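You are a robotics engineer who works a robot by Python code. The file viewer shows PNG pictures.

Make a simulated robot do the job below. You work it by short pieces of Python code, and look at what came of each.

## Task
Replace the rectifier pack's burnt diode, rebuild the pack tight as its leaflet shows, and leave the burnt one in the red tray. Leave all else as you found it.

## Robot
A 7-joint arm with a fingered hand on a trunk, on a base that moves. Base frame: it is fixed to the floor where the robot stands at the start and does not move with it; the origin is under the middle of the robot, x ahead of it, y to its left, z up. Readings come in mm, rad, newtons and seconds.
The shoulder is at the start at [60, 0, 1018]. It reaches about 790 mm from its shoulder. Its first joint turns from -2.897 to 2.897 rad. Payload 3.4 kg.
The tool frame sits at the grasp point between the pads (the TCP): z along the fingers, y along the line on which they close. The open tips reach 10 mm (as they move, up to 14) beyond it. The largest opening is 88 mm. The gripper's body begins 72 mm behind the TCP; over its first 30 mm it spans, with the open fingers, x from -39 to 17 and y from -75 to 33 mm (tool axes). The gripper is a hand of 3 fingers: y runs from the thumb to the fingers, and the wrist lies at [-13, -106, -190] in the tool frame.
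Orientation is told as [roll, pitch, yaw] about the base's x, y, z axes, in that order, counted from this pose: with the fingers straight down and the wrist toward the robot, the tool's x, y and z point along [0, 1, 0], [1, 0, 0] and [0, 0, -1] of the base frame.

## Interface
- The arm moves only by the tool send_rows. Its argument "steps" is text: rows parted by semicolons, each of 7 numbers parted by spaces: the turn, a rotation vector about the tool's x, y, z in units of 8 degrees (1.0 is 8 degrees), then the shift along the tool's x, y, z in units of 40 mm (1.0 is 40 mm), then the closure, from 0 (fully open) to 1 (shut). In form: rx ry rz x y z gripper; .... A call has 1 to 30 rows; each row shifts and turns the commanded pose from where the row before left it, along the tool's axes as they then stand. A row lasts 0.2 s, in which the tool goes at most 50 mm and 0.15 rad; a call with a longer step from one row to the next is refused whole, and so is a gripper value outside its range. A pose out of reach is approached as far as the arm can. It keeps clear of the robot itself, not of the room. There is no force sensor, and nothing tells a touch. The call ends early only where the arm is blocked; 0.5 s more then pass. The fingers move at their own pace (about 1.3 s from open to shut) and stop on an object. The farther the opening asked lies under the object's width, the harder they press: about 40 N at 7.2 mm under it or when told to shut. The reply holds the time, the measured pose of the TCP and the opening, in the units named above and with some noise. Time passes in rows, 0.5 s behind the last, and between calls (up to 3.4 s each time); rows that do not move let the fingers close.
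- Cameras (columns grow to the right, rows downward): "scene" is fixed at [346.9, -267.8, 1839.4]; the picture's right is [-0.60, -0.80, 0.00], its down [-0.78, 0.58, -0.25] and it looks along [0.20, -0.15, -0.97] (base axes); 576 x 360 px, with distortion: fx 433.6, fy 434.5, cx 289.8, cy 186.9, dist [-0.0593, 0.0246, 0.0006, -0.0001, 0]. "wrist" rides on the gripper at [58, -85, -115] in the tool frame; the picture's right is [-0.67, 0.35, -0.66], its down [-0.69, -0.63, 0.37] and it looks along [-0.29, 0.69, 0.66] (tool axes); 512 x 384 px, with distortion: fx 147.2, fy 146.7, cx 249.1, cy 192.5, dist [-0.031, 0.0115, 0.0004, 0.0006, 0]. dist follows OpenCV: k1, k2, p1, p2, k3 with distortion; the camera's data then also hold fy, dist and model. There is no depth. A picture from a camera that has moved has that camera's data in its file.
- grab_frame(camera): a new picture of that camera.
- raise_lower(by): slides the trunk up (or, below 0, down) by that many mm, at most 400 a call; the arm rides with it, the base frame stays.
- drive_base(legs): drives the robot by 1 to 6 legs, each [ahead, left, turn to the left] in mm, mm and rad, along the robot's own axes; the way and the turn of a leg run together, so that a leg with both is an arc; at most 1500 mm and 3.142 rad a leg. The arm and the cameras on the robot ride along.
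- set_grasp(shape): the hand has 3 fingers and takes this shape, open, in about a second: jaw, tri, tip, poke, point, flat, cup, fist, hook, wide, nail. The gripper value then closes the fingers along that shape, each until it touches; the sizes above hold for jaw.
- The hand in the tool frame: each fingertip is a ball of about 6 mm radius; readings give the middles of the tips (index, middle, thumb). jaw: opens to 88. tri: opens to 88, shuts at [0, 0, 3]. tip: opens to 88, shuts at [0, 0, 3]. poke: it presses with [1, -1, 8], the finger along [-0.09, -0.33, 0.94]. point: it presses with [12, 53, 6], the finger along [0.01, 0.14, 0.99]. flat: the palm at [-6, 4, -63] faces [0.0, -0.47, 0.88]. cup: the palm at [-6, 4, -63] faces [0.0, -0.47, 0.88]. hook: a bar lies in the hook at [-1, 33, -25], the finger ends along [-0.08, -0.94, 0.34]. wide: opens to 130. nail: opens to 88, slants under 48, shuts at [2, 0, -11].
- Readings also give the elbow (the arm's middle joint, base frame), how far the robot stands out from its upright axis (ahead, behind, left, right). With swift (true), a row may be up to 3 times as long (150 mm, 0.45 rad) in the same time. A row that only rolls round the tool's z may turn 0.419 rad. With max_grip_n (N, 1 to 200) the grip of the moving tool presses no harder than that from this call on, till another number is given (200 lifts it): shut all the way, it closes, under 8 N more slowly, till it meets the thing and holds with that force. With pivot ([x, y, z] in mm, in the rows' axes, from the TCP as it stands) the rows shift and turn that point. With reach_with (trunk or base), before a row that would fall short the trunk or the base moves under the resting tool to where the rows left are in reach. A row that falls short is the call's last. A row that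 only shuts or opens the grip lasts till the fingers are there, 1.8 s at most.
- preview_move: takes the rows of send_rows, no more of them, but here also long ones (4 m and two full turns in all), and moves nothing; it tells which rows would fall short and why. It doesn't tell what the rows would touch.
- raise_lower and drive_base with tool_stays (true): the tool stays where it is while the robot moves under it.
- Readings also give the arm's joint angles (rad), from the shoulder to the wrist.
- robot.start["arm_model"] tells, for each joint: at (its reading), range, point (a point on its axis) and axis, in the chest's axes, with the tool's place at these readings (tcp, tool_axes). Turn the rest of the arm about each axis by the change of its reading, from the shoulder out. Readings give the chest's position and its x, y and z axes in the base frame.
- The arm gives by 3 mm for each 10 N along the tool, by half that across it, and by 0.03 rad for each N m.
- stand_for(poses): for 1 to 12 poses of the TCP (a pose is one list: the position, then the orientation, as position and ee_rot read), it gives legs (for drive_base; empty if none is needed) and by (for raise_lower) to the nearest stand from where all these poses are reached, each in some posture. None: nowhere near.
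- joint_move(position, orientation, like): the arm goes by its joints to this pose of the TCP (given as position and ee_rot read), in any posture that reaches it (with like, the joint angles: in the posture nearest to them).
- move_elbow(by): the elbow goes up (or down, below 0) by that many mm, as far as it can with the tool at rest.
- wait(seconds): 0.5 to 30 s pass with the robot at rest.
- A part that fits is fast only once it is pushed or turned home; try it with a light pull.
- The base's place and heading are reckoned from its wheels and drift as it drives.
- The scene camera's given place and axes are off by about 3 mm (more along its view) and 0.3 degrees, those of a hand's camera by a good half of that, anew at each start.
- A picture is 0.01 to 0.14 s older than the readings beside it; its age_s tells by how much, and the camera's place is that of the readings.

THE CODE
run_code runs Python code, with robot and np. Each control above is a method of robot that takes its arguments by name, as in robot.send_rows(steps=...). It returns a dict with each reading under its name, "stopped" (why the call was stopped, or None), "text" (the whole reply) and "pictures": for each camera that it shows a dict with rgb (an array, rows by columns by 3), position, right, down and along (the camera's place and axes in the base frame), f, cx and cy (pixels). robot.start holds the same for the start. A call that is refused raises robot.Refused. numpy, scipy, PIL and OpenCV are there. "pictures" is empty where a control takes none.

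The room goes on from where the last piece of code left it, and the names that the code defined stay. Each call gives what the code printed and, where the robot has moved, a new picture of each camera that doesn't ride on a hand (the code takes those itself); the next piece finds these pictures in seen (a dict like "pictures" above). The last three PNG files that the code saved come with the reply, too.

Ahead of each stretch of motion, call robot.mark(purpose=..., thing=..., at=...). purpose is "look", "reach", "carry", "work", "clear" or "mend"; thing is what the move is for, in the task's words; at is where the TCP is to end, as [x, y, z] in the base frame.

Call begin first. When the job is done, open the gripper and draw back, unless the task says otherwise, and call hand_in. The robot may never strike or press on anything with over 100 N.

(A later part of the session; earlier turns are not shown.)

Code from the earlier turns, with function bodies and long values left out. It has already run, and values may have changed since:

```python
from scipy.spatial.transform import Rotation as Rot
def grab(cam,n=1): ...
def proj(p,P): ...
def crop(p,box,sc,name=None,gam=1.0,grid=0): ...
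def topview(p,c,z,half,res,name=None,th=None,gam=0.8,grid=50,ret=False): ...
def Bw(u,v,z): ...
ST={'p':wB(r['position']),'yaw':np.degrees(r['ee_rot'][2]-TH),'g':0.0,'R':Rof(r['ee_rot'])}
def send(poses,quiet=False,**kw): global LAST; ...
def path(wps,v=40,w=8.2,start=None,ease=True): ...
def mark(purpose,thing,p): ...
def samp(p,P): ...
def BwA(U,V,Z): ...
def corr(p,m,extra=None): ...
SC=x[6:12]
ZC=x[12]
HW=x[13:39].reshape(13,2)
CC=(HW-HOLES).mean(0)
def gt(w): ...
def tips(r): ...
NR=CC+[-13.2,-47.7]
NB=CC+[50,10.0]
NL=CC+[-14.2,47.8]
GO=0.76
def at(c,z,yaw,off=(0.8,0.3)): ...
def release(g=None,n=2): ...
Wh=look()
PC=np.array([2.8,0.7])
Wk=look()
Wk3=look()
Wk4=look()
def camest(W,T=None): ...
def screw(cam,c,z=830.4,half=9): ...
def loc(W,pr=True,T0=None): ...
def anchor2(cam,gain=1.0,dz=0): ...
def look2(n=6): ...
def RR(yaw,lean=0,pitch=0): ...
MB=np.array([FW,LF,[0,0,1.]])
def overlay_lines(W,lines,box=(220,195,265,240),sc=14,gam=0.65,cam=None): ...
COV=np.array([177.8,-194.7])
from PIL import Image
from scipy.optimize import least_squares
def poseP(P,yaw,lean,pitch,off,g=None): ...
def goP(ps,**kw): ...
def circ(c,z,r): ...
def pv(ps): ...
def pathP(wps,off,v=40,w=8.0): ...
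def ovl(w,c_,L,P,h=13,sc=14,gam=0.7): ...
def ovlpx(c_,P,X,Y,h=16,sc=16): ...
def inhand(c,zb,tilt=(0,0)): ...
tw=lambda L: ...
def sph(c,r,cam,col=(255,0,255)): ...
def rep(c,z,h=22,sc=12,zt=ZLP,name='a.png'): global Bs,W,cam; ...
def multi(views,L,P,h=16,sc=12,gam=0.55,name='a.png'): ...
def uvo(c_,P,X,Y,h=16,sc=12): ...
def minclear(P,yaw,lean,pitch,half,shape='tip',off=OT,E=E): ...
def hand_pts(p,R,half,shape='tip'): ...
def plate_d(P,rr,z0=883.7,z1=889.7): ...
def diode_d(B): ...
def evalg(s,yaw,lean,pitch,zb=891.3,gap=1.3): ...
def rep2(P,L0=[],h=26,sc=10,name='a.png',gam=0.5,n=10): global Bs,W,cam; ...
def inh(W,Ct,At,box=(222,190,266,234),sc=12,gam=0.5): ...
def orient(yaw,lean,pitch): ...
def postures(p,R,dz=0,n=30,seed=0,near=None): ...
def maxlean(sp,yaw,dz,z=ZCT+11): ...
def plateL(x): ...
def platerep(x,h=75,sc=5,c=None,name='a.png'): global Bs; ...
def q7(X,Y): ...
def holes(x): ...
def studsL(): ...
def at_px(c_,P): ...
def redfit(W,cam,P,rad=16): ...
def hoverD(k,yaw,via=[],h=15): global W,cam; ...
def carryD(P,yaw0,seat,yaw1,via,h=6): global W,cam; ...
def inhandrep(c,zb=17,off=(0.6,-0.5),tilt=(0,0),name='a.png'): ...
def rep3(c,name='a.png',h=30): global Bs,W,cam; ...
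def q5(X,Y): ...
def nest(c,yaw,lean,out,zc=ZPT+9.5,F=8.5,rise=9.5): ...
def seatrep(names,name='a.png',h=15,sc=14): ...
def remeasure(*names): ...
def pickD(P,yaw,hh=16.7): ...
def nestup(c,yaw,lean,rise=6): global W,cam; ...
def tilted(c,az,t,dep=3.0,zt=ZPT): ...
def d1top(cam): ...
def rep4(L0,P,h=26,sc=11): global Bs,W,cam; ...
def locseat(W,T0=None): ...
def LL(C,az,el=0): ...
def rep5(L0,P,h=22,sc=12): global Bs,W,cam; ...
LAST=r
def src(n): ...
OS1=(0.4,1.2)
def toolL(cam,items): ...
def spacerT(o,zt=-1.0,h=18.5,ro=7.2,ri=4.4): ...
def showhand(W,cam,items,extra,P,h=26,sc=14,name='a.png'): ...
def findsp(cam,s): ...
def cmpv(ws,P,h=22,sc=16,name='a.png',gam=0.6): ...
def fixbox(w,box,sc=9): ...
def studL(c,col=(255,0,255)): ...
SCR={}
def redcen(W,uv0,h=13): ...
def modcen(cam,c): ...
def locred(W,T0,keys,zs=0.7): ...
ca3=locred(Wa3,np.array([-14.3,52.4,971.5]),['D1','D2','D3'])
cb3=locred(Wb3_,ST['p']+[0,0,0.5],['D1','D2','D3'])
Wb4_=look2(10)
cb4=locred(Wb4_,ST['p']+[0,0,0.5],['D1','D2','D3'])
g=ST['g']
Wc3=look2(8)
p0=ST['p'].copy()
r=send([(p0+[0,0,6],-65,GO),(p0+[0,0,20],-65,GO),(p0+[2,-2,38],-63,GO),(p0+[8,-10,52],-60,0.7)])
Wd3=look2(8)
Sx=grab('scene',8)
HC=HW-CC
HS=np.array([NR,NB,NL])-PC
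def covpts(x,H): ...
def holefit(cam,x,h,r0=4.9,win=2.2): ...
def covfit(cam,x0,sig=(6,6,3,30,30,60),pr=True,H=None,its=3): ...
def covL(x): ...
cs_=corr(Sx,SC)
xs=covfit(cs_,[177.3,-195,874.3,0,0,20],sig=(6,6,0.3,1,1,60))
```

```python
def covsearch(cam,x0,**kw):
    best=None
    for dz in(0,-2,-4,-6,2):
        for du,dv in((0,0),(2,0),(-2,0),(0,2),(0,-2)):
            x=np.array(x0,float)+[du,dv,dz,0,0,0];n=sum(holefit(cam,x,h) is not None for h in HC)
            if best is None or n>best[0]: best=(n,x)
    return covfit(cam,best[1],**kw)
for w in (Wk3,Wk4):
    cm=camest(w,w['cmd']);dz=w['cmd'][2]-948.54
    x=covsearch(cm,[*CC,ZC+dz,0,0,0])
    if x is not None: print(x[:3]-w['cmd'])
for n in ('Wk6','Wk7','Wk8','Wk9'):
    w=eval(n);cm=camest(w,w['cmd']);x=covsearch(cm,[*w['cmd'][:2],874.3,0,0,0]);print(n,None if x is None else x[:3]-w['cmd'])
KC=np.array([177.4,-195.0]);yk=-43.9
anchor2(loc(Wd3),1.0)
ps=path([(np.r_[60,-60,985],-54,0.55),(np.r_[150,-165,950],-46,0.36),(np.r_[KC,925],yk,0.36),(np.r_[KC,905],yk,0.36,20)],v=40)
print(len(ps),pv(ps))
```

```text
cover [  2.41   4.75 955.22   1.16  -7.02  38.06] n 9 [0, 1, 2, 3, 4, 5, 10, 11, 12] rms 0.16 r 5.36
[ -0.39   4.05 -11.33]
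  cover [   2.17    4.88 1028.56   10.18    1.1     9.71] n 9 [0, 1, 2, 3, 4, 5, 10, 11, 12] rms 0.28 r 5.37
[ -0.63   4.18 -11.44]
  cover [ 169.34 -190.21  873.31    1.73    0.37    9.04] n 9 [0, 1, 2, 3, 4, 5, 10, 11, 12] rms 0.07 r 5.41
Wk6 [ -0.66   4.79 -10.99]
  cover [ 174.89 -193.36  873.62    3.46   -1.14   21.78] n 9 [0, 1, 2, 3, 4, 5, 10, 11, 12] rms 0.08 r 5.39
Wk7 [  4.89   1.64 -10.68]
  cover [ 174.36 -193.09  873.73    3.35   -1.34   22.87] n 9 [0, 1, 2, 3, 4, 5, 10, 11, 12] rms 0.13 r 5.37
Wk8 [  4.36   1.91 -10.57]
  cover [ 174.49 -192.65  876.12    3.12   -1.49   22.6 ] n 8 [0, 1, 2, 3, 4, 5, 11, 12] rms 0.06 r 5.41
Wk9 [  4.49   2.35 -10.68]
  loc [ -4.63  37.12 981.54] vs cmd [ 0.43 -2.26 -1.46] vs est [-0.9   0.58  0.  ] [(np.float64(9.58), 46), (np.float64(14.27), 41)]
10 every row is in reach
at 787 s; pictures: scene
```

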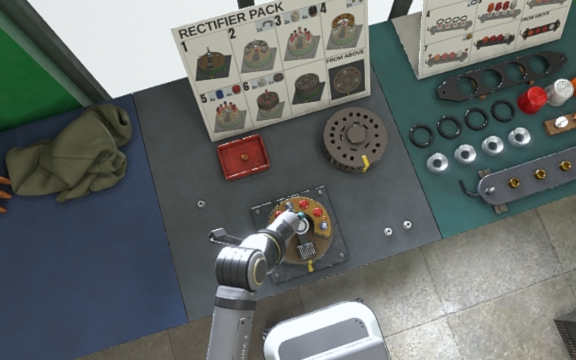

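```python
OK_=(2.2,-3.0);KC=np.array([177.2,-195.0])
mark('reach','cover',at(KC,884.8,yk,OK_))
ps=path([(np.r_[60,-60,985],-54,0.5),(np.r_[152,-168,950],-46,0.3),(at(KC,925,yk,OK_),yk,0.3),(at(KC,906,yk,OK_),yk,0.3,20)],v=40)
assert pv(ps).startswith('every')
r=send(ps,max_grip_n=40);tips(r);assert 'short' not in r['text']
Wv0=look2(8);cv0=camest(Wv0);print(Wv0['est'],Wv0['cmd'])
xv0=covsearch(cv0,[*KC,874.3,0,0,19])
Image.fromarray(overlay_lines(Wv0,covL(xv0),(130,130,320,320),5,0.7,cv0)).save('a.png')
```

```text
t 789.4 TCP [ 178.67 -200.01  904.4 ] cmd [ 177.84 -198.67  906.  ] yaw -43.7 cmd -43.9 tilt [0.001, -0.002] w 58.5 q [2.8, -1.033, 2.019, 1.271, 0.878, 0.719, 0.058] trunk [-490.0, 100.0] 
  tips [[7.8, 36.7, 3.2], [-7.1, 36.6, 2.6], [0.1, -38.0, 1.3]] gap 74.7
[ 178.5  -199.52  904.22] [ 177.84 -198.67  906.  ]
  cover [ 176.67 -194.18  874.42    5.64    0.1    22.6 ] n 11 [0, 1, 2, 3, 4, 5, 6, 7, 10, 11, 12] rms 0.08 r 5.37
at 789 s; pictures: scene, a.png
```

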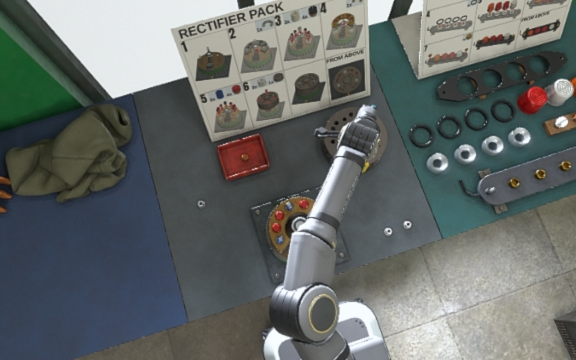

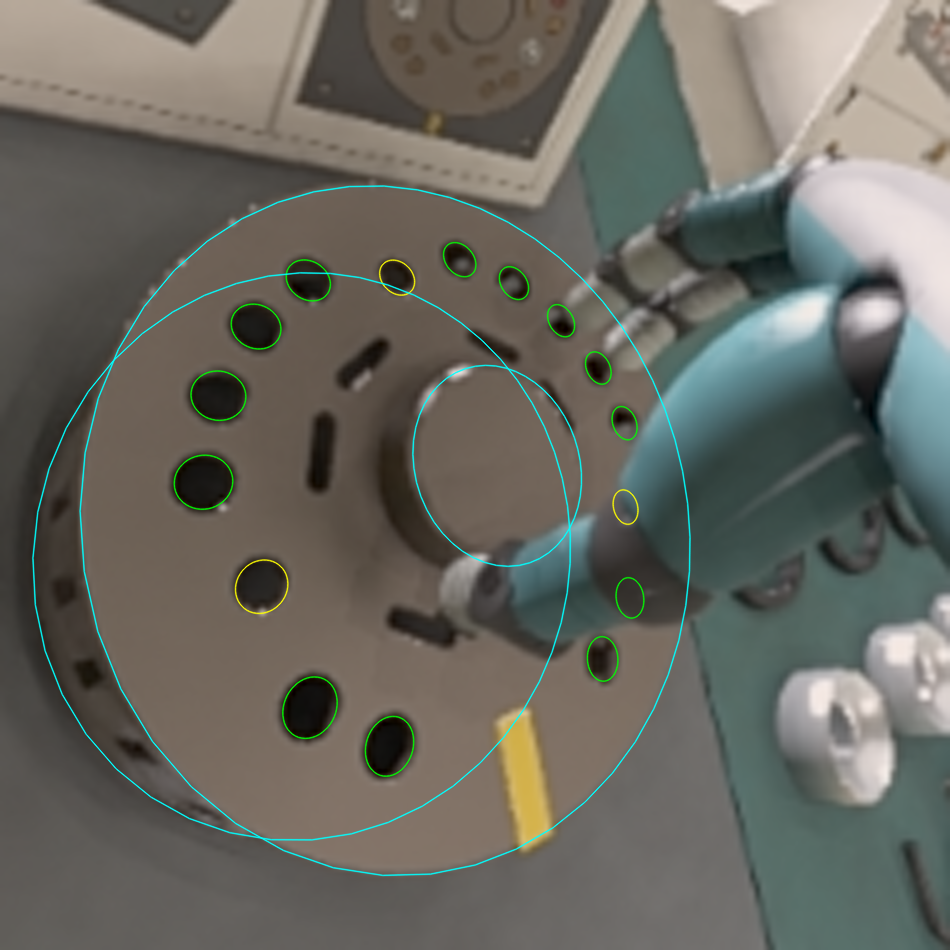

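```python
print([(np.round(o[0]-h,2),round(o[1],2)) if o else None for h,o in [(h,holefit(cv0,xv0,h,r0=4.9)) for h in HS]])
ST['p']=Wv0['est'].copy();KC=xv0[:2].copy();yk=ST['yaw']
ps=path([(at(KC,885.0,yk,OK_),yk,0.3,9)])
assert pv(ps).startswith('every')
r=send(ps);assert 'short' not in r['text']
mark('carry','cover',at(PC,ZC+11,-45,OK_))
p0=ST['p'].copy()
r=send([(p0,yk,gt(22))]*3,max_grip_n=40);tips(r)
Wv1=look2(8);cv1=camest(Wv1);print(Wv1['est'],Wv1['cmd']);xv1=covsearch(cv1,[*KC,874.3,0,0,19]);print(xv1[:3]-Wv1['est'])
r=send([(p0+[0,0,d],yk,gt(22)) for d in (3,9,19)]);tips(r)
Wv2=look2(8);cv2_=camest(Wv2);print(Wv2['est'],Wv2['cmd']);xv2=covsearch(cv2_,xv1+[0,0,18,0,0,0]);print(xv2[:3]-Wv2['est'])
Image.fromarray(overlay_lines(Wv2,covL(xv2),(130,130,320,320),5,0.7,cv2_)).save('a.png')
```

```text
[None, (array([0.42, 0.14]), np.float64(4.56)), (array([0.63, 0.14]), np.float64(4.76))]
t 790.6 TCP [ 178.58 -197.61  885.8 ] cmd [ 177.31 -197.85  885.  ] yaw -43.7 cmd -43.9 tilt [0.001, 0.0] w 58.5 q [2.796, -1.054, 2.04, 1.295, 0.897, 0.677, 0.049] trunk [-490.0, 100.0] 
t 792.4 TCP [ 178.55 -197.83  885.9 ] cmd [ 177.31 -197.85  885.  ] yaw -43.7 cmd -43.9 tilt [0.001, -0.002] w 27.7 q [2.796, -1.054, 2.04, 1.297, 0.897, 0.677, 0.047] trunk [-490.0, 100.0] 
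  tips [[8.3, 24.2, 2.2], [-7.8, 22.9, 2.8], [-1.2, -25.8, 2.5]] gap 49.3
[ 178.59 -197.7   886.41] [ 177.31 -197.85  885.  ]
  cover [ 179.57 -196.31  875.02    2.11    0.57   30.94] n 9 [0, 1, 2, 3, 4, 5, 10, 11, 12] rms 0.05 r 5.45
[  0.98   1.39 -11.39]
t 793.6 TCP [ 179.31 -197.88  904.8 ] cmd [ 177.31 -197.85  904.  ] yaw -43.7 cmd -43.9 tilt [0.001, -0.002] w 27.6 q [2.789, -1.033, 2.012, 1.276, 0.878, 0.721, 0.061] trunk [-490.0, 100.0] 
  tips [[4.9, 24.5, 3.8], [-10.1, 21.5, 2.7], [0.2, -24.6, 1.9]] gap 47.6
[ 178.97 -197.37  905.54] [ 177.31 -197.85  904.  ]
  cover [ 179.46 -196.35  893.88   -7.67    8.56  -50.09] n 9 [0, 1, 2, 3, 4, 5, 10, 11, 12] rms 0.05 r 5.44
[  0.5    1.02 -11.66]
at 794 s; pictures: scene, a.png
```

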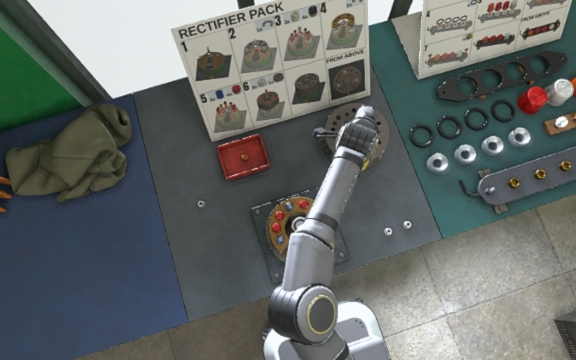

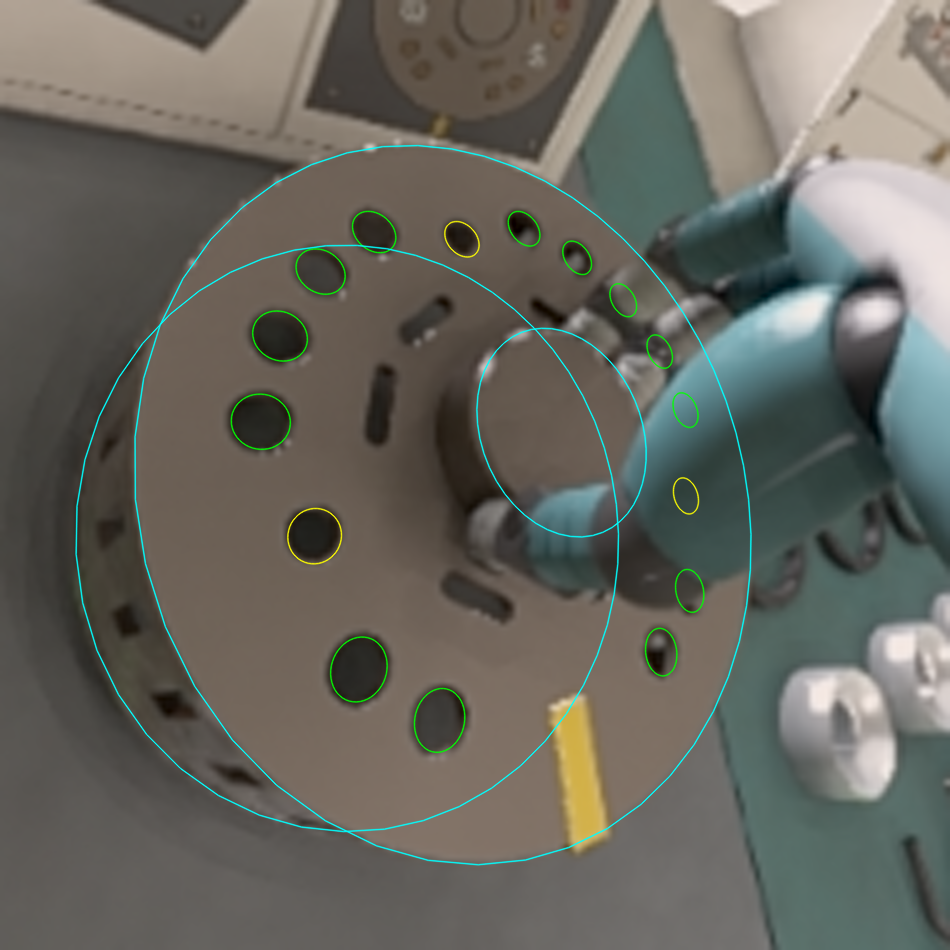

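```python
g=ST['g'];yc=-41.0;CT_=np.array([2.3,0.6]);hov=np.r_[CT_-[0.5,1.0],1020]
ps=path([(np.r_[165,-185,965],-43.5,g),(np.r_[118,-132,1020],-42.8,g),(np.r_[40,-42,1026],-41.5,g),(hov,yc,g,18)],v=30)
print(len(ps),pv(ps));assert pv(ps).startswith('every')
r=send(ps);tips(r);assert 'short' not in r['text']
Wv3=look2(10);cv3=camest(Wv3);print(Wv3['est'],Wv3['cmd']);xv3=covsearch(cv3,np.r_[Wv3['est']+[0.5,1,-11.7],0,0,0]);print(xv3[:3]-Wv3['est'])
Image.fromarray(overlay_lines(Wv3,covL(xv3),(100,100,320,340),4,0.7,cv3)).save('a.png')
SCR={'bl':np.array([85.3,82.7]),'fl':np.array([-79.5,82.5]),'br':np.array([85.4,-81.0]),'fr':np.array([-79.4,-83.8])}
for cm,nm in((cv3,'now'),(camest(Wk4,Wk4['cmd']),'Wk4'),(camest(Wk3,Wk3['cmd']),'Wk3'),(camest(Wk,Wk['cmd']),'Wk'),(ca3,'ca3'),(cb4,'cb4'),(loc(Wd3),'d3')):
    print(nm,[(k,screw(cm,SCR[k],half=11)) for k in('bl','fl')])
```

```text
14 every row is in reach
t 797.0 TCP [   2.84   -0.68 1020.9 ] cmd [   1.8   -0.4 1020. ] yaw -41.1 cmd -41.0 tilt [-0.001, 0.004] w 29.4 q [1.494, -0.857, 1.18, 2.028, 0.614, 0.916, 0.267] trunk [-490.0, 100.0] 
  tips [[7.8, 23.5, 3.5], [-7.2, 21.1, 3.8], [-1.1, -26.1, 2.6]] gap 48.4
[   2.91   -0.67 1021.8 ] [   1.8   -0.4 1020. ]
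few holes 2
Traceback (most recent call last):
  File "code327", line 5, in <module>
    Wv3=look2(10);cv3=camest(Wv3);print(Wv3['est'],Wv3['cmd']);xv3=covsearch(cv3,np.r_[Wv3['est']+[0.5,1,-11.7],0,0,0]);print(xv3[:3]-Wv3['est'])
                                                                                                                              ~~~^^^^
TypeError: 'NoneType' object is not subscriptable
at 797 s; pictures: scene
```

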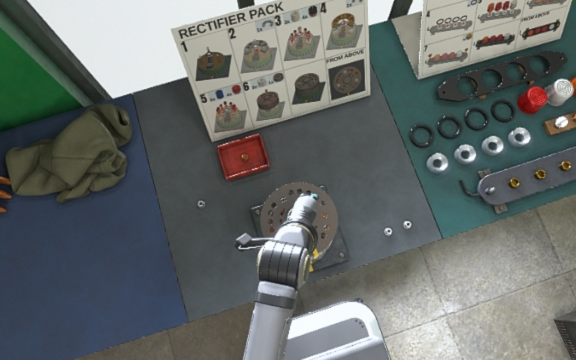

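```python
def covsearch(cam,x0,**kw):
    best=None
    for rz in(0,40,-40,80,-80,120):
        for du,dv in((0,0),(2,0),(-2,0),(0,2),(0,-2)):
            x=np.array(x0,float)+[du,dv,0,0,0,rz];n=sum(holefit(cam,x,h,r0=5.3) is not None for h in HC)
            if best is None or n>best[0]: best=(n,x)
    return covfit(cam,best[1],**kw)
xv3=covsearch(cv3,np.r_[Wv3['est']+[0.5,1,-11.7],0,0,0])
if xv3 is not None: print(xv3[:3]-Wv3['est'])
Image.fromarray(overlay_lines(Wv3,covL(xv3) if xv3 is not None else [],(100,100,320,340),4,0.7,cv3)).save('a.png')
SCR={'bl':np.array([85.3,82.7]),'fl':np.array([-79.5,82.5]),'br':np.array([85.4,-81.0]),'fr':np.array([-79.4,-83.8])}
for cm,nm in((cv3,'now'),(camest(Wk4,Wk4['cmd']),'Wk4'),(camest(Wk3,Wk3['cmd']),'Wk3'),(camest(Wk,Wk['cmd']),'Wk'),(ca3,'ca3'),(cb4,'cb4'),(loc(Wd3),'d3')):
    print(nm,[(k,screw(cm,SCR[k],half=11)) for k in('bl','fl')])
```

```text
cover [   5.2     3.39 1008.67   -0.7    20.39  152.05] n 9 [0, 1, 2, 3, 4, 5, 6, 11, 12] rms 0.17 r 5.26
[  2.29   4.06 -13.13]
  loc [ -4.63  37.12 981.54] vs cmd [ 0.43 -2.26 -1.46] vs est [-0.9   0.58  0.  ] [(np.float64(9.58), 46), (np.float64(14.27), 41)]
now [('bl', None), ('fl', (array([-75.11,  77.37]), 83.93625))]
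Wk4 [('bl', (array([79.  , 80.86]), 95.175)), ('fl', (array([-77.79,  79.49]), 88.81875))]
Wk3 [('bl', (array([79.03, 79.45]), 79.425)), ('fl', (array([-77.71,  78.13]), 84.92625))]
Wk [('bl', (array([78.92, 81.03]), 81.405)), ('fl', (array([-77.12,  79.71]), 82.85625))]
ca3 [('bl', None), ('fl', (array([-75.52,  79.42]), 97.39125))]
cb4 [('bl', (array([79.45, 80.92]), 95.74875)), ('fl', (array([-76.52,  79.45]), 89.28))]
d3 [('bl', (array([79.74, 79.56]), 90.675)), ('fl', (array([-75.61,  78.16]), 89.13374999999999))]
at 797 s; pictures: a.png
```

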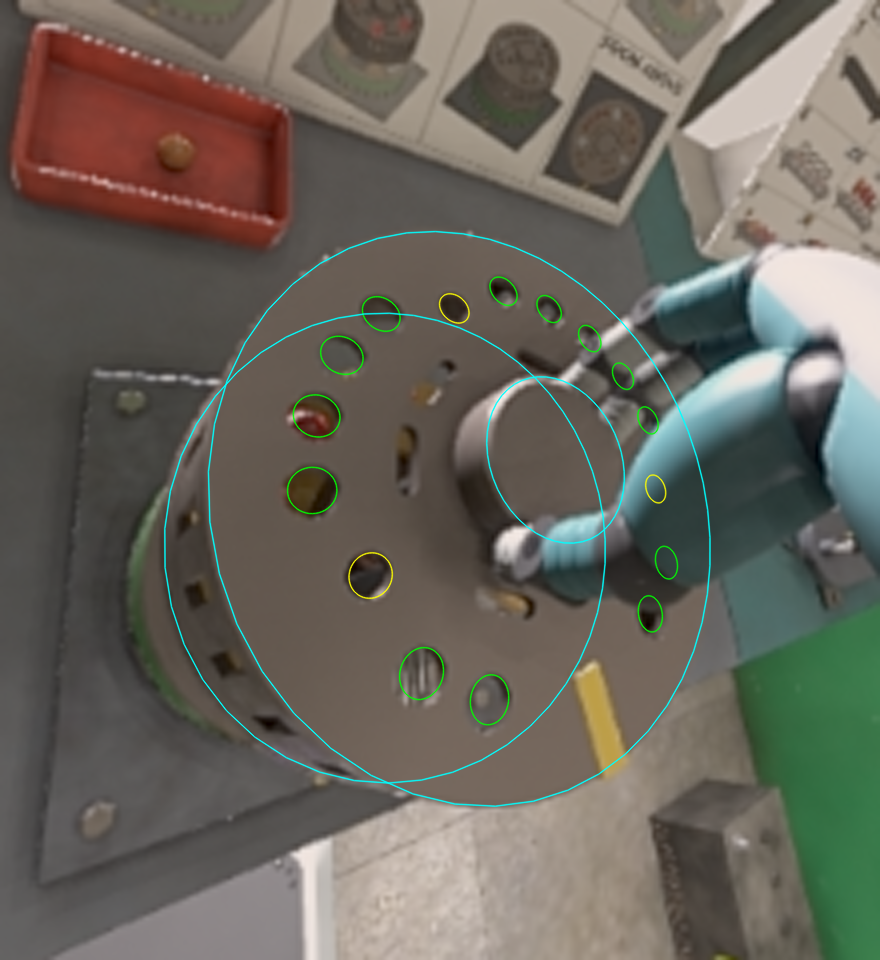

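```python
for i in range(3):
    w=look2(4);cm=camest(w,Wv3['est']);x=covfit(cm,xv3)
    if x is None: x=covsearch(cm,xv3)
Wv4,cv4,xv4=w,cm,x
print(Wv4.get('age_s'),LAST['t'])
```

```text
cover [   5.17    3.41 1008.76   -1.71   22.17  151.37] n 9 [0, 1, 2, 3, 4, 5, 6, 11, 12] rms 0.17 r 5.27
  cover [   5.21    3.37 1008.67   -1.67   21.11  151.68] n 9 [0, 1, 2, 3, 4, 5, 6, 11, 12] rms 0.17 r 5.27
  cover [   5.21    3.34 1008.66   -2.69   21.67  151.34] n 9 [0, 1, 2, 3, 4, 5, 6, 11, 12] rms 0.17 r 5.28
0.015 797.0
at 797 s; pictures: none, as the robot has not moved
```

```python
def inhand(x,T,yaw):
    t=np.radians(yaw);d=x[:3]-T
    return np.array([d[:2]@[-np.sin(t),np.cos(t)],d[:2]@[np.cos(t),np.sin(t)]]),-d[2],np.degrees(x[5]/1000)
o_,dz_,rot_=inhand(xv4,Wv3['est'],ST['yaw']);print(o_,dz_,rot_)
ST['p']=Wv3['est']+[-0.9,1.1,0]
yc=ST['yaw']-rot_+0.2;g=ST['g']
ps=path([(at(CT_,1014,yc,o_),yc,g,6),(at(CT_,ZC+19.5+dz_,yc,o_),yc,g,12)],w=3)
print(len(ps),pv(ps));assert pv(ps).startswith('every')
r=send(ps);tips(r);assert 'short' not in r['text']
Wv5=look2(10);cv5=camest(Wv5);print(Wv5['est'],Wv5['cmd']);xv5=covsearch(cv5,np.r_[Wv5['est'][:2]+CT_-ST['p'][:2],Wv5['est'][2]-dz_,0,20,0])
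print(inhand(xv5,Wv5['est'],ST['yaw']),[(k,screw(cv5,p,half=11)) for k,p in(('bl',(79.5,80)),('fl',(-76.5,79)))])
Image.fromarray(overlay_lines(Wv5,covL(xv5),(100,100,320,340),4,0.7,cv5)).save('a.png')
Ls=covL(xv5)+[(circ(c_,945.5,4),(255,0,255)) for c_ in (NL,NB,NR)]
Image.fromarray(np.vstack([np.hstack([ovl(Wv5,cv5,l,np.r_[c_,xv5[2]],h=11,sc=22,gam=0.6) for c_ in(NL,NB)]) for l in([],Ls)])).save('b.png')
```

```text
[ 4.54 -0.9 ] 13.1392744846072 8.671097657826497
8 every row is in reach
t 799.2 TCP [  0.2   -4.34 970.3 ] cmd [ -0.56  -3.03 969.98] yaw -49.4 cmd -49.5 tilt [-0.002, 0.001] w 24.2 q [1.539, -0.949, 1.309, 2.108, 0.654, 0.852, 0.429] trunk [-490.0, 100.0] 
  tips [[7.8, 23.5, 3.5], [-6.7, 20.4, 4.1], [1.0, -25.4, 3.0]] gap 47.3
[ -0.35  -3.25 969.55] [ -0.56  -3.03 969.98]
  cover [  4.23   1.88 955.92 -16.74  31.42 -38.59] n 9 [0, 1, 2, 3, 4, 5, 6, 11, 12] rms 0.21 r 5.24
(array([ 6.81, -0.92]), np.float64(13.627597256985268), np.float64(-2.211027952943985)) [('bl', (array([80.45, 78.69]), 89.89874999999999)), ('fl', (array([-74.71,  77.59]), 86.6925))]
at 799 s; pictures: scene, a.png, b.png
```

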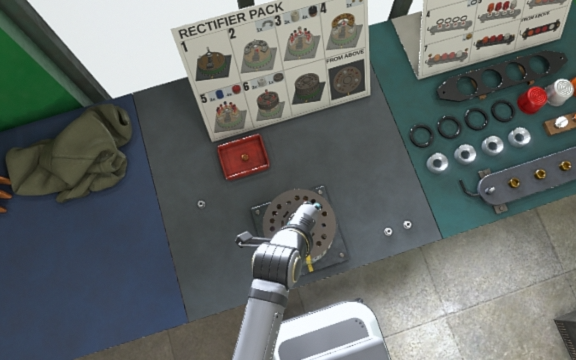

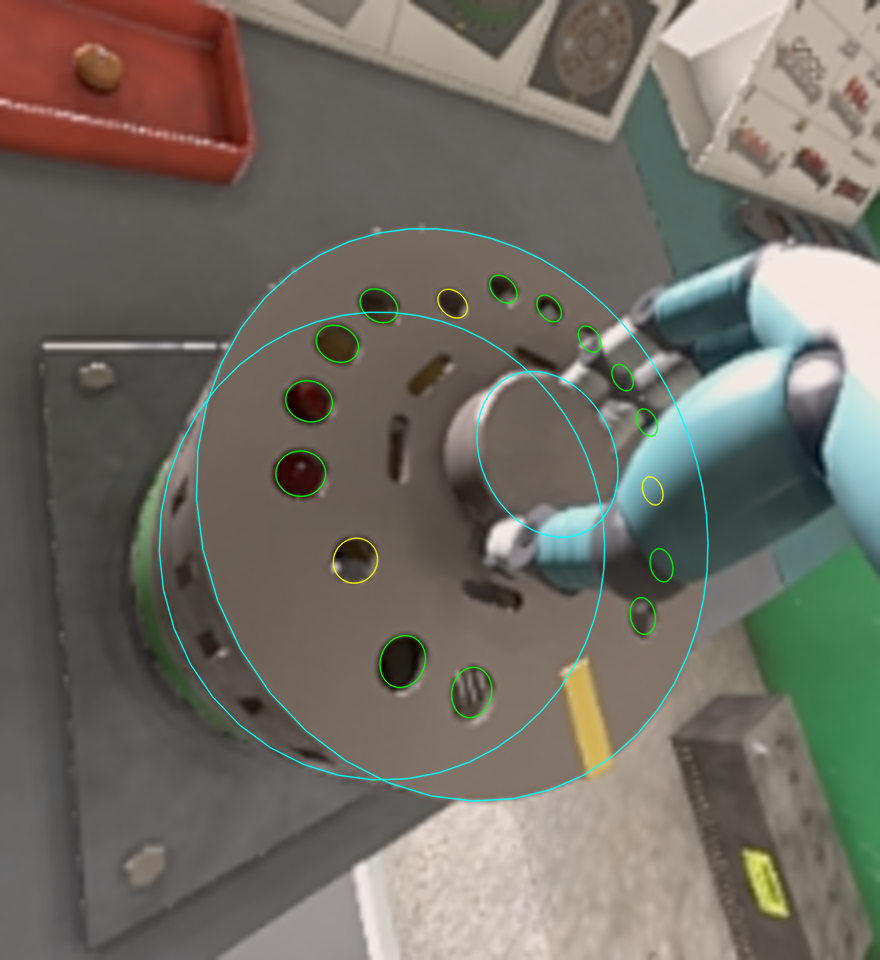

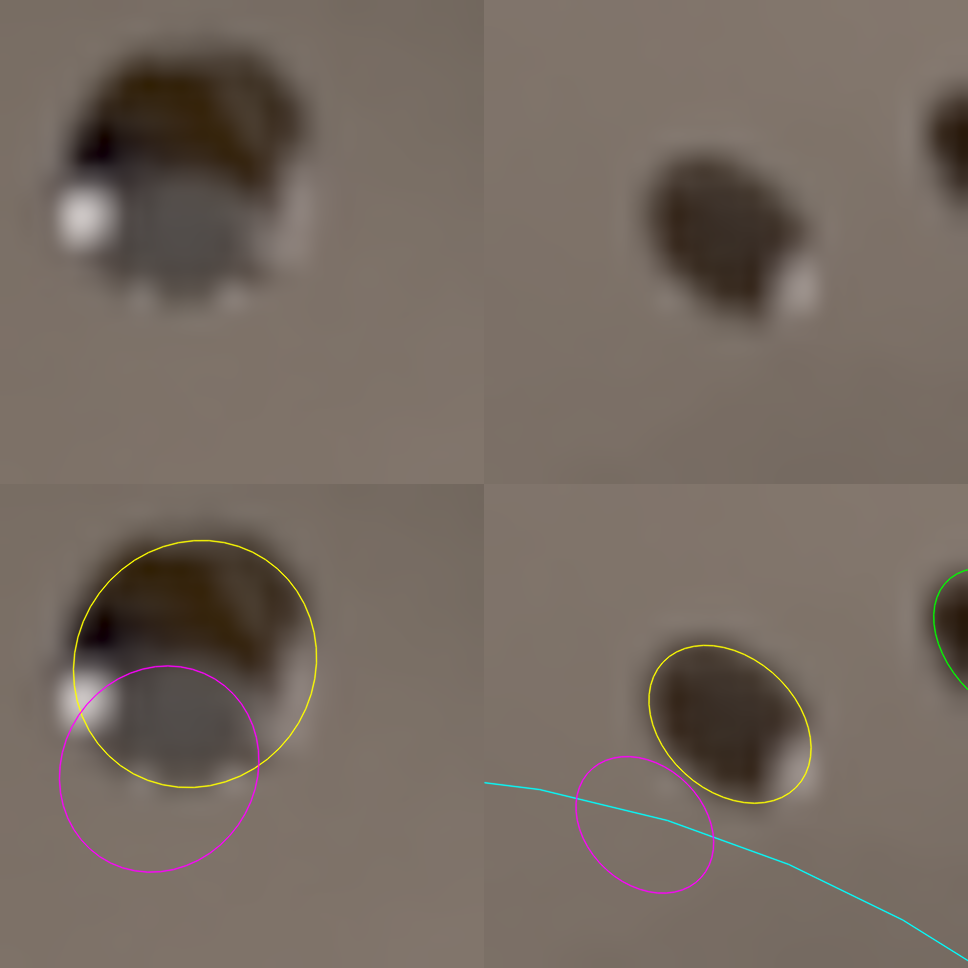

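```python
BIAS=np.array([3.5,0,3.5])
def covplan(x,T,zs,tgt=None,gain=1.0):
    """poses that bring the held cover level over the studs, its top at the heights zs"""
    tgt=CT_ if tgt is None else tgt
    Rb=MB@ST['R'];off=Rb.T@(x[:3]-T)
    Rn=Rot.from_rotvec(-gain*(x[3:]-BIAS)/1000).as_matrix()@Rb
    f=least_squares(lambda a:(MB@RR(*a)-Rn).ravel(),[ST['yaw'],ST['lean'],ST['pitch']]).x
    print('  off',off.round(1),'angles',f.round(2))
    return [poseP(np.r_[tgt,z],*[float(v) for v in f],off) for z in zs],off,f
CT_=np.array([2.3,0.6])
ST['p']=Wv5['est']+[-0.2,0.1,0];xa=xv5+[-0.2,0.1,0,0,0,0]
ps,offc,ang=covplan(xa,ST['p'].copy(),[954,952])
print(pv(ps));r=goP(ps);tips(r)
def covlook(name='b.png'):
    global Wv,cv_,xv
    Wv=look2(10);cv_=camest(Wv);x0=np.r_[Wv['est']+MB@ST['R']@offc,BIAS];xv=covfit(cv_,x0)
    if xv is None: xv=covsearch(cv_,x0)
    print('  est',Wv['est'],'cmd',Wv['cmd'],'off',((MB@ST['R']).T@(xv[:3]-Wv['est'])).round(1))
    print('  holes-studs',(covpts(xv,HS+[0.5,0.1])[:,:2]-np.array([NR,NB,NL])).round(1).tolist())
    Ls=covL(xv)[:16]+[(circ(c_,945.5,4),(255,0,255)) for c_ in (NL,NB,NR)]
    Image.fromarray(np.vstack([np.hstack([ovl(Wv,cv_,l,np.r_[c_,xv[2]],h=11,sc=22,gam=0.6) for c_ in(NL,NB)]) for l in([],Ls)])).save(name)
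covlook()
```

```text
off [ 6.8 -0.9 13.6] angles [-47.05  -2.12  -0.33]
every row is in reach
t 800.2 TCP [ -1.67  -6.58 965.4 ] cmd [ -2.48  -5.   965.37] yaw -47.1 cmd -47.1 tilt [0.035, -0.003] w 23.6 q [1.508, -0.918, 1.29, 2.164, 0.702, 0.784, 0.36] trunk [-490.0, 100.0] 
  tips [[10.5, 23.7, 3.7], [-6.7, 20.4, 4.1], [-2.7, -25.1, 2.5]] gap 47.1
few holes 0
  cover [  1.4   -0.65 953.42 -14.68  31.56 112.26] n 9 [0, 1, 2, 3, 4, 5, 6, 11, 12] rms 0.12 r 5.49
  est [ -1.9   -6.29 966.27] cmd [ -2.48  -5.   965.37] off [ 5.8 -2.  13.1]
  holes-studs [[4.5, -2.5], [-2.4, 4.2], [-6.2, -3.2]]
at 800 s; pictures: scene, b.png
```

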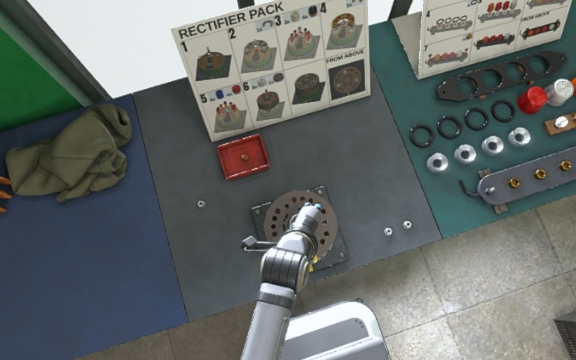

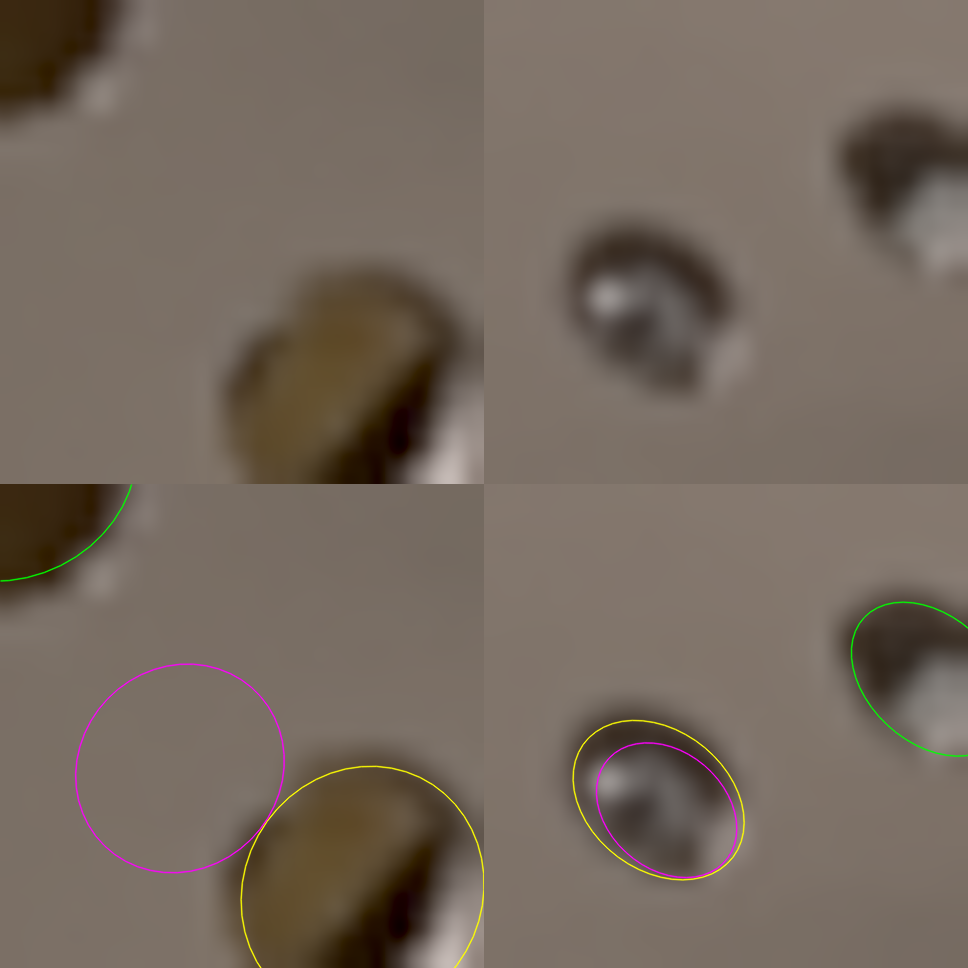

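```python
for i in range(4):
    r=robot.wait(seconds=0.5);LAST=r;tips(r)
    w=look2(3);cm=camest(w,Wv['est']);x=covsearch(cm,np.r_[xv[:5],20]);print(r['t'])
```

```text
tips [[8.1, 23.8, 3.2], [-6.7, 20.4, 4.1], [0.6, -25.9, 3.6]] gap 48.0
  cover [  2.31  -0.43 952.88 -23.06  26.96  12.12] n 10 [0, 1, 2, 3, 4, 5, 6, 10, 11, 12] rms 0.18 r 5.25
800.7
  tips [[6.4, 23.6, 3.6], [-8.2, 18.3, 3.7], [0.6, -24.9, 2.3]] gap 45.9
  cover [  2.42  -0.78 952.91 -11.76  35.81  -7.69] n 10 [0, 1, 2, 3, 4, 5, 6, 10, 11, 12] rms 0.11 r 5.40
801.2
  tips [[5.9, 10.3, 1.4], [-8.4, 8.0, -2.0], [0.6, 1.2, -5.0]] gap 8.0
few holes 2
801.7
  tips [[6.4, 9.5, 2.9], [-8.1, 8.8, -0.2], [-1.5, -7.3, 0.2]] gap 16.4
few holes 2
802.3
at 802 s; pictures: scene
```

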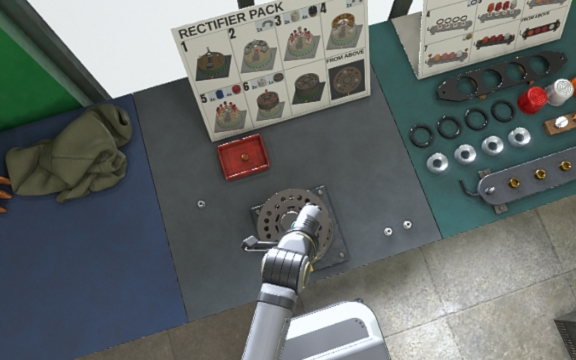

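```python
Wx=look2(10);cx_=camest(Wx);print(Wx['est'])
Sx=grab('scene',8)
crop(Wx,(100,100,320,340),4,'a.png',gam=0.7)
topview(corr(Sx,SC),Bw(PC[0],PC[1],0),945,110,0.25,name='b.png',grid=25);
```

```text
[ -2.96  -7.82 969.64]
at 802 s; pictures: a.png, b.png
```

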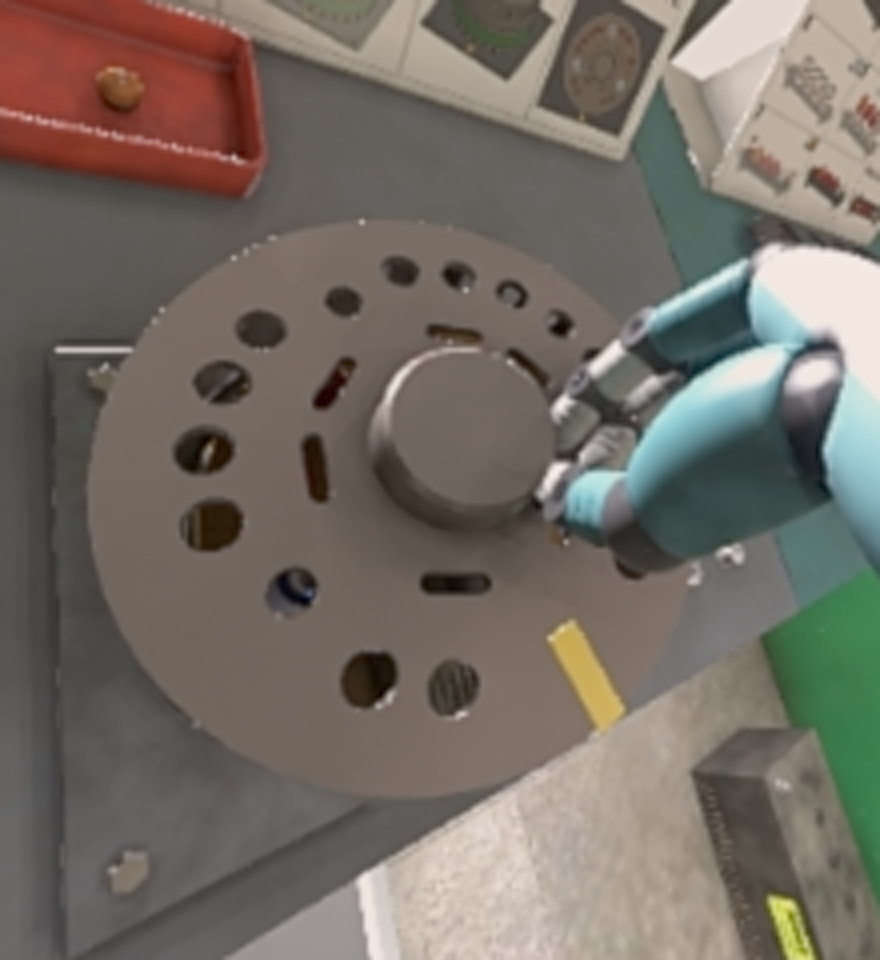

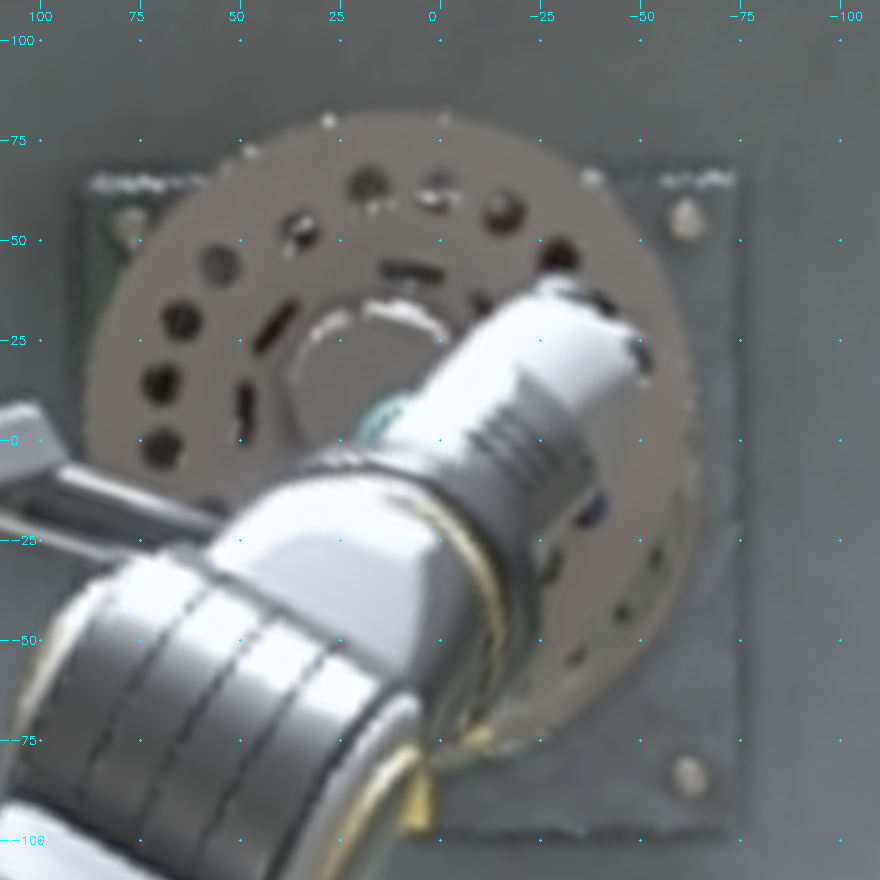

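```python
def covman(cam,pts,box,sc,x0):
    k=list(pts);uv=(np.array([pts[i] for i in k])+.5)/sc-.5+np.array(box)
    def res(x):
        P=covpts(x,HC[k]);return (proj(cam,BwA(P[:,0],P[:,1],P[:,2]))-uv).ravel()
    f=least_squares(res,x0);print(f.x.round(1),np.std(f.fun));return f.x
xx=covman(cx_,{0:(212,524),1:(205,451),2:(222,382),3:(261,329),4:(401,270),5:(458,276),6:(511,294),7:(559,324),12:(370,680),11:(454,688)},(100,100),4,[10,14,950,-150,80,130])
xx=covfit(cx_,xx)
def covrep(x):
    R_=Rot.from_rotvec(np.array(x[3:])/1000).as_matrix();n=R_[:,2]
    print('  tilt %.1f deg toward %.0f'%(np.degrees(np.arccos(n[2])),np.degrees(np.arctan2(n[1],n[0]))),'knob top',(x[:3]+14.4*n).round(1),'skirt centre',(x[:3]-54.3*n).round(1))
    for nm,c_ in(('R',NR),('B',NB),('L',NL),('bearing',PC)):
        print('   ',nm,(R_.T@(np.r_[c_,945.5 if nm!='bearing' else 941]-x[:3])).round(1))
    sk=circ((0,0),-54.3,73.5)@R_.T+x[:3];i=sk[:,2].argmin();print('    lowest skirt',sk[i].round(1),'r',np.linalg.norm(sk[i,:2]-PC).round(1),'highest',sk[:,2].max().round(1))
covrep(xx);print(HS)
Bs=Wx['est']+np.array(LAST['fingertips'])@(MB@ST['R']).T;R_=Rot.from_rotvec(xx[3:]/1000).as_matrix();print(Bs,(Bs-xx[:3])@R_)
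Image.fromarray(overlay_lines(Wx,covL(xx),(100,100,320,340),4,0.7,cx_)).save('a.png')
```

```text
[   9.    13.7  954.5 -147.8  115.8  235.1] 0.16131693477557227
  cover [   9.34   13.62  954.14 -157.79  117.39  234.7 ] n 10 [0, 1, 2, 3, 4, 5, 6, 7, 11, 12] rms 0.10 r 5.41
  tilt 11.2 deg toward 60 knob top [ 10.7  16.1 968.3] skirt centre [  4.1   4.4 900.9]
    R [-32.1 -52.1 -20.7]
    B [ 41.7 -11.9  -4.8]
    L [-11.9  39.9  -4.7]
    bearing [ -7.4  -9.  -15.7]
    lowest skirt [ 42.8  65.3 886.6] r 75.9 highest 915.2
[[-13.99 -47.74]
 [ 49.21   9.96]
 [-14.99  47.76]]
[[  8.28 -10.36 967.04]
 [ -2.9  -19.78 969.6 ]
 [ -9.02  -3.49 969.35]] [[ -8.07 -24.6    8.49]
 [-21.3  -31.33   8.32]
 [-23.57 -14.18  10.24]]
at 802 s; pictures: a.png
```

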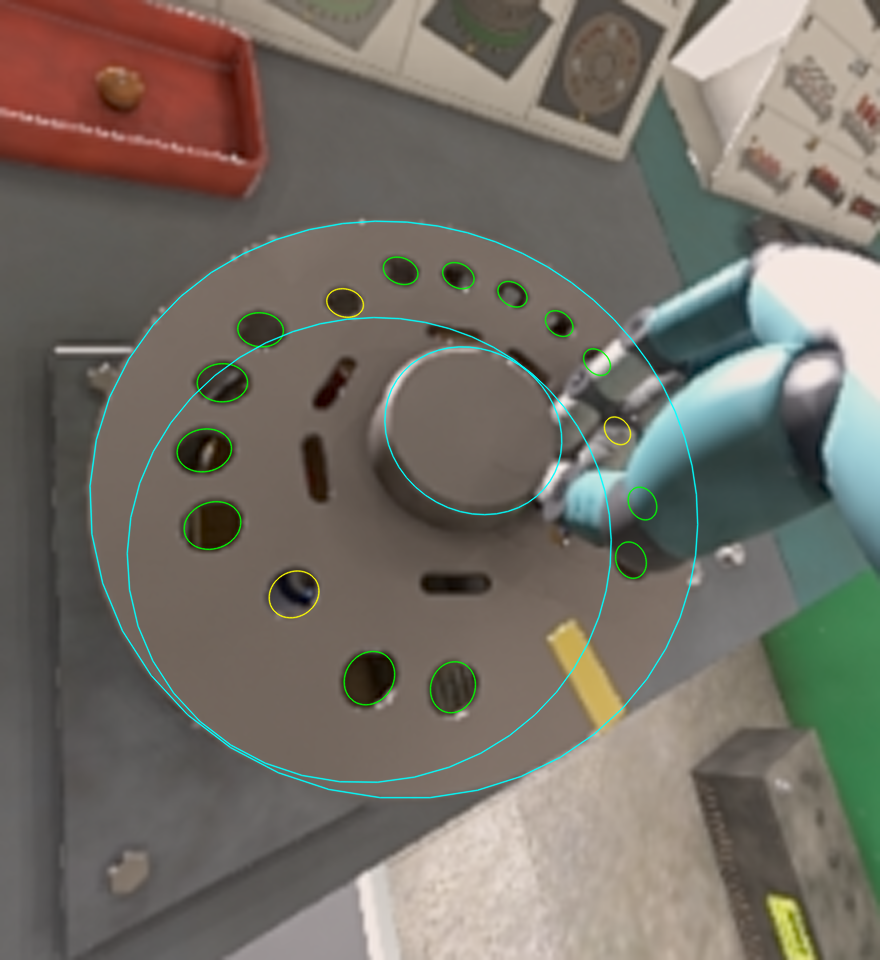

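```python
mark('mend','cover',[4,5,992])
p0=ST['p'].copy();g=ST['g'];y,l,pt=ST['yaw'],ST['lean'],ST['pitch']
ps=[poseP(p0+d,y,l,pt,(0,0,0),gg) for d,gg in(([-1,-2,4],g),([-1.5,-3,10],g),([-1.5,-3,18],g),([0,0,26],0.6),([2,4,28],0.42),([4,7,28],0.28))]
assert pv(ps).startswith('every')
r=goP(ps,max_grip_n=15);tips(r)
Wx1=look2(10);cx1=camest(Wx1);print(Wx1['est'],Wx1['cmd'])
x1=covfit(cx1,xx)
if x1 is not None: covrep(x1)
Image.fromarray(overlay_lines(Wx1,covL(x1) if x1 is not None else [],(100,100,320,340),4,0.7,cx1)).save('a.png')
```

```text
t 804.1 TCP [  1.09   0.41 992.6 ] cmd [  1.52   2.   993.37] yaw -47.1 cmd -47.1 tilt [0.034, -0.003] w 58.0 q [1.503, -0.918, 1.237, 2.091, 0.658, 0.871, 0.384] trunk [-490.0, 100.0] 
  tips [[7.2, 37.2, 2.8], [-7.6, 36.4, 2.8], [-1.2, -36.1, 2.2]] gap 72.9
[  1.07   1.18 993.57] [  1.52   2.   993.37]
  cover [   9.58   14.11  953.97 -159.07  122.32  234.1 ] n 11 [0, 1, 2, 3, 4, 5, 6, 7, 8, 11, 12] rms 0.14 r 5.39
  tilt 11.5 deg toward 59 knob top [ 11.   16.6 968.1] skirt centre [  4.    4.8 900.8]
    R [-32.4 -52.5 -20.9]
    B [ 41.4 -12.3  -4.6]
    L [-12.3  39.4  -4.7]
    bearing [ -7.7  -9.4 -15.7]
    lowest skirt [ 42.7  65.6 886.1] r 76.2 highest 915.4
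at 804 s; pictures: scene, a.png
```

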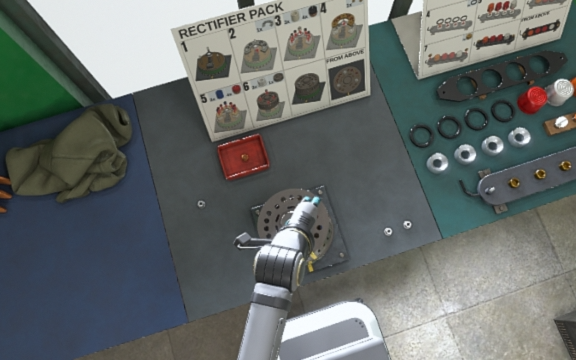

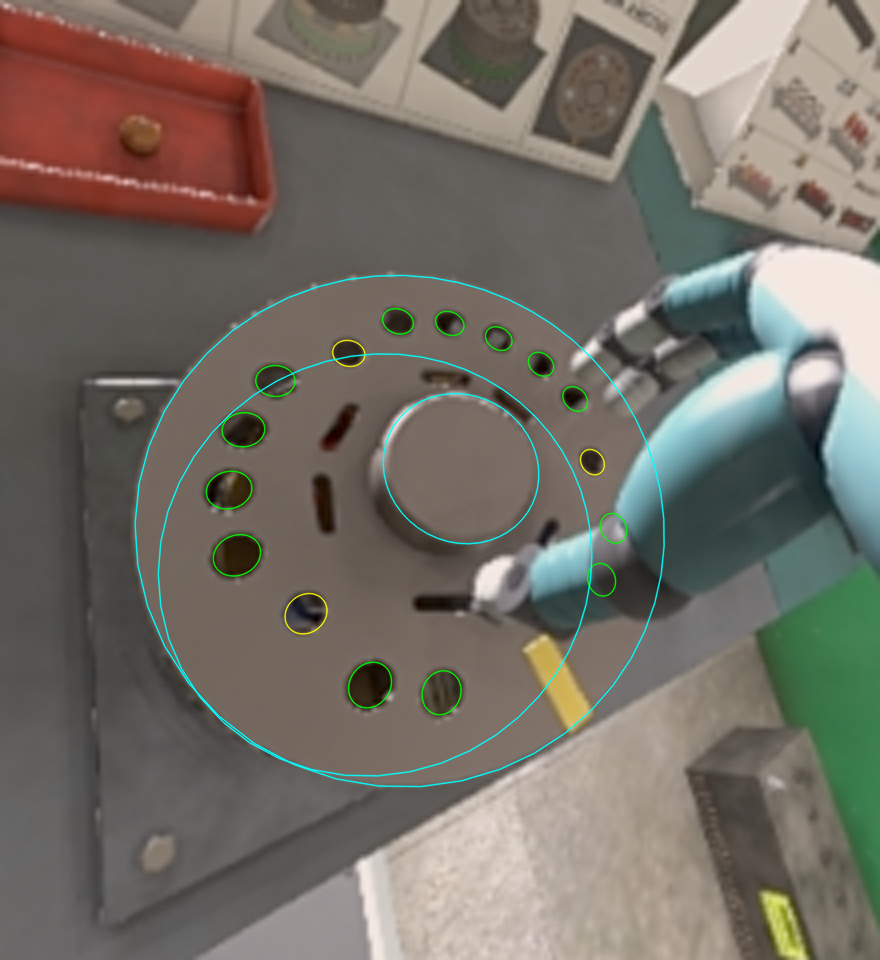

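```python
Rcov=Rot.from_rotvec((x1[3:]-BIAS)/1000).as_matrix()
Rn=Rcov@MB@RR(-45,0,0)
ang=least_squares(lambda a:(MB@RR(*a)-Rn).ravel(),[-32,10,0]).x;print(ang)
n_=Rcov[:,2];offc=np.array([0.2,0.0,11.3])
ST['p']=Wx1['est'].copy()
mark('mend','cover',x1[:3]+11.3*n_)
ps=pathP([(x1[:3]+17*n_,*ang,0.28,8),(x1[:3],*ang,0.28,6)],offc,w=5)
print(len(ps),pv(ps));assert pv(ps).startswith('every')
r=goP(ps);tips(r)
covlook();covrep(xv)
Image.fromarray(overlay_lines(Wv,covL(xv),(100,100,320,340),4,0.7,cv_)).save('a.png')
```

```text
[-31.77  11.63  -0.29]
9 every row is in reach
t 806.3 TCP [ 11.54  15.46 965.  ] cmd [ 10.63  15.91 965.08] yaw -31.8 cmd -31.8 tilt [-0.205, -0.004] w 61.7 q [1.543, -0.913, 1.396, 2.042, 0.586, 0.799, 0.197] trunk [-490.0, 100.0] 
  tips [[7.0, 38.2, 3.1], [-7.0, 39.1, 3.9], [0.3, -37.5, 1.8]] gap 76.2
few holes 0
few holes 2
Traceback (most recent call last):
  File "code336", line 10, in <module>
    covlook();covrep(xv)
    ~~~~~~~^^
  File "code331", line 18, in covlook
    print('  est',Wv['est'],'cmd',Wv['cmd'],'off',((MB@ST['R']).T@(xv[:3]-Wv['est'])).round(1))
                                                                   ~~^^^^
TypeError: 'NoneType' object is not subscriptable
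at 806 s; pictures: scene
```

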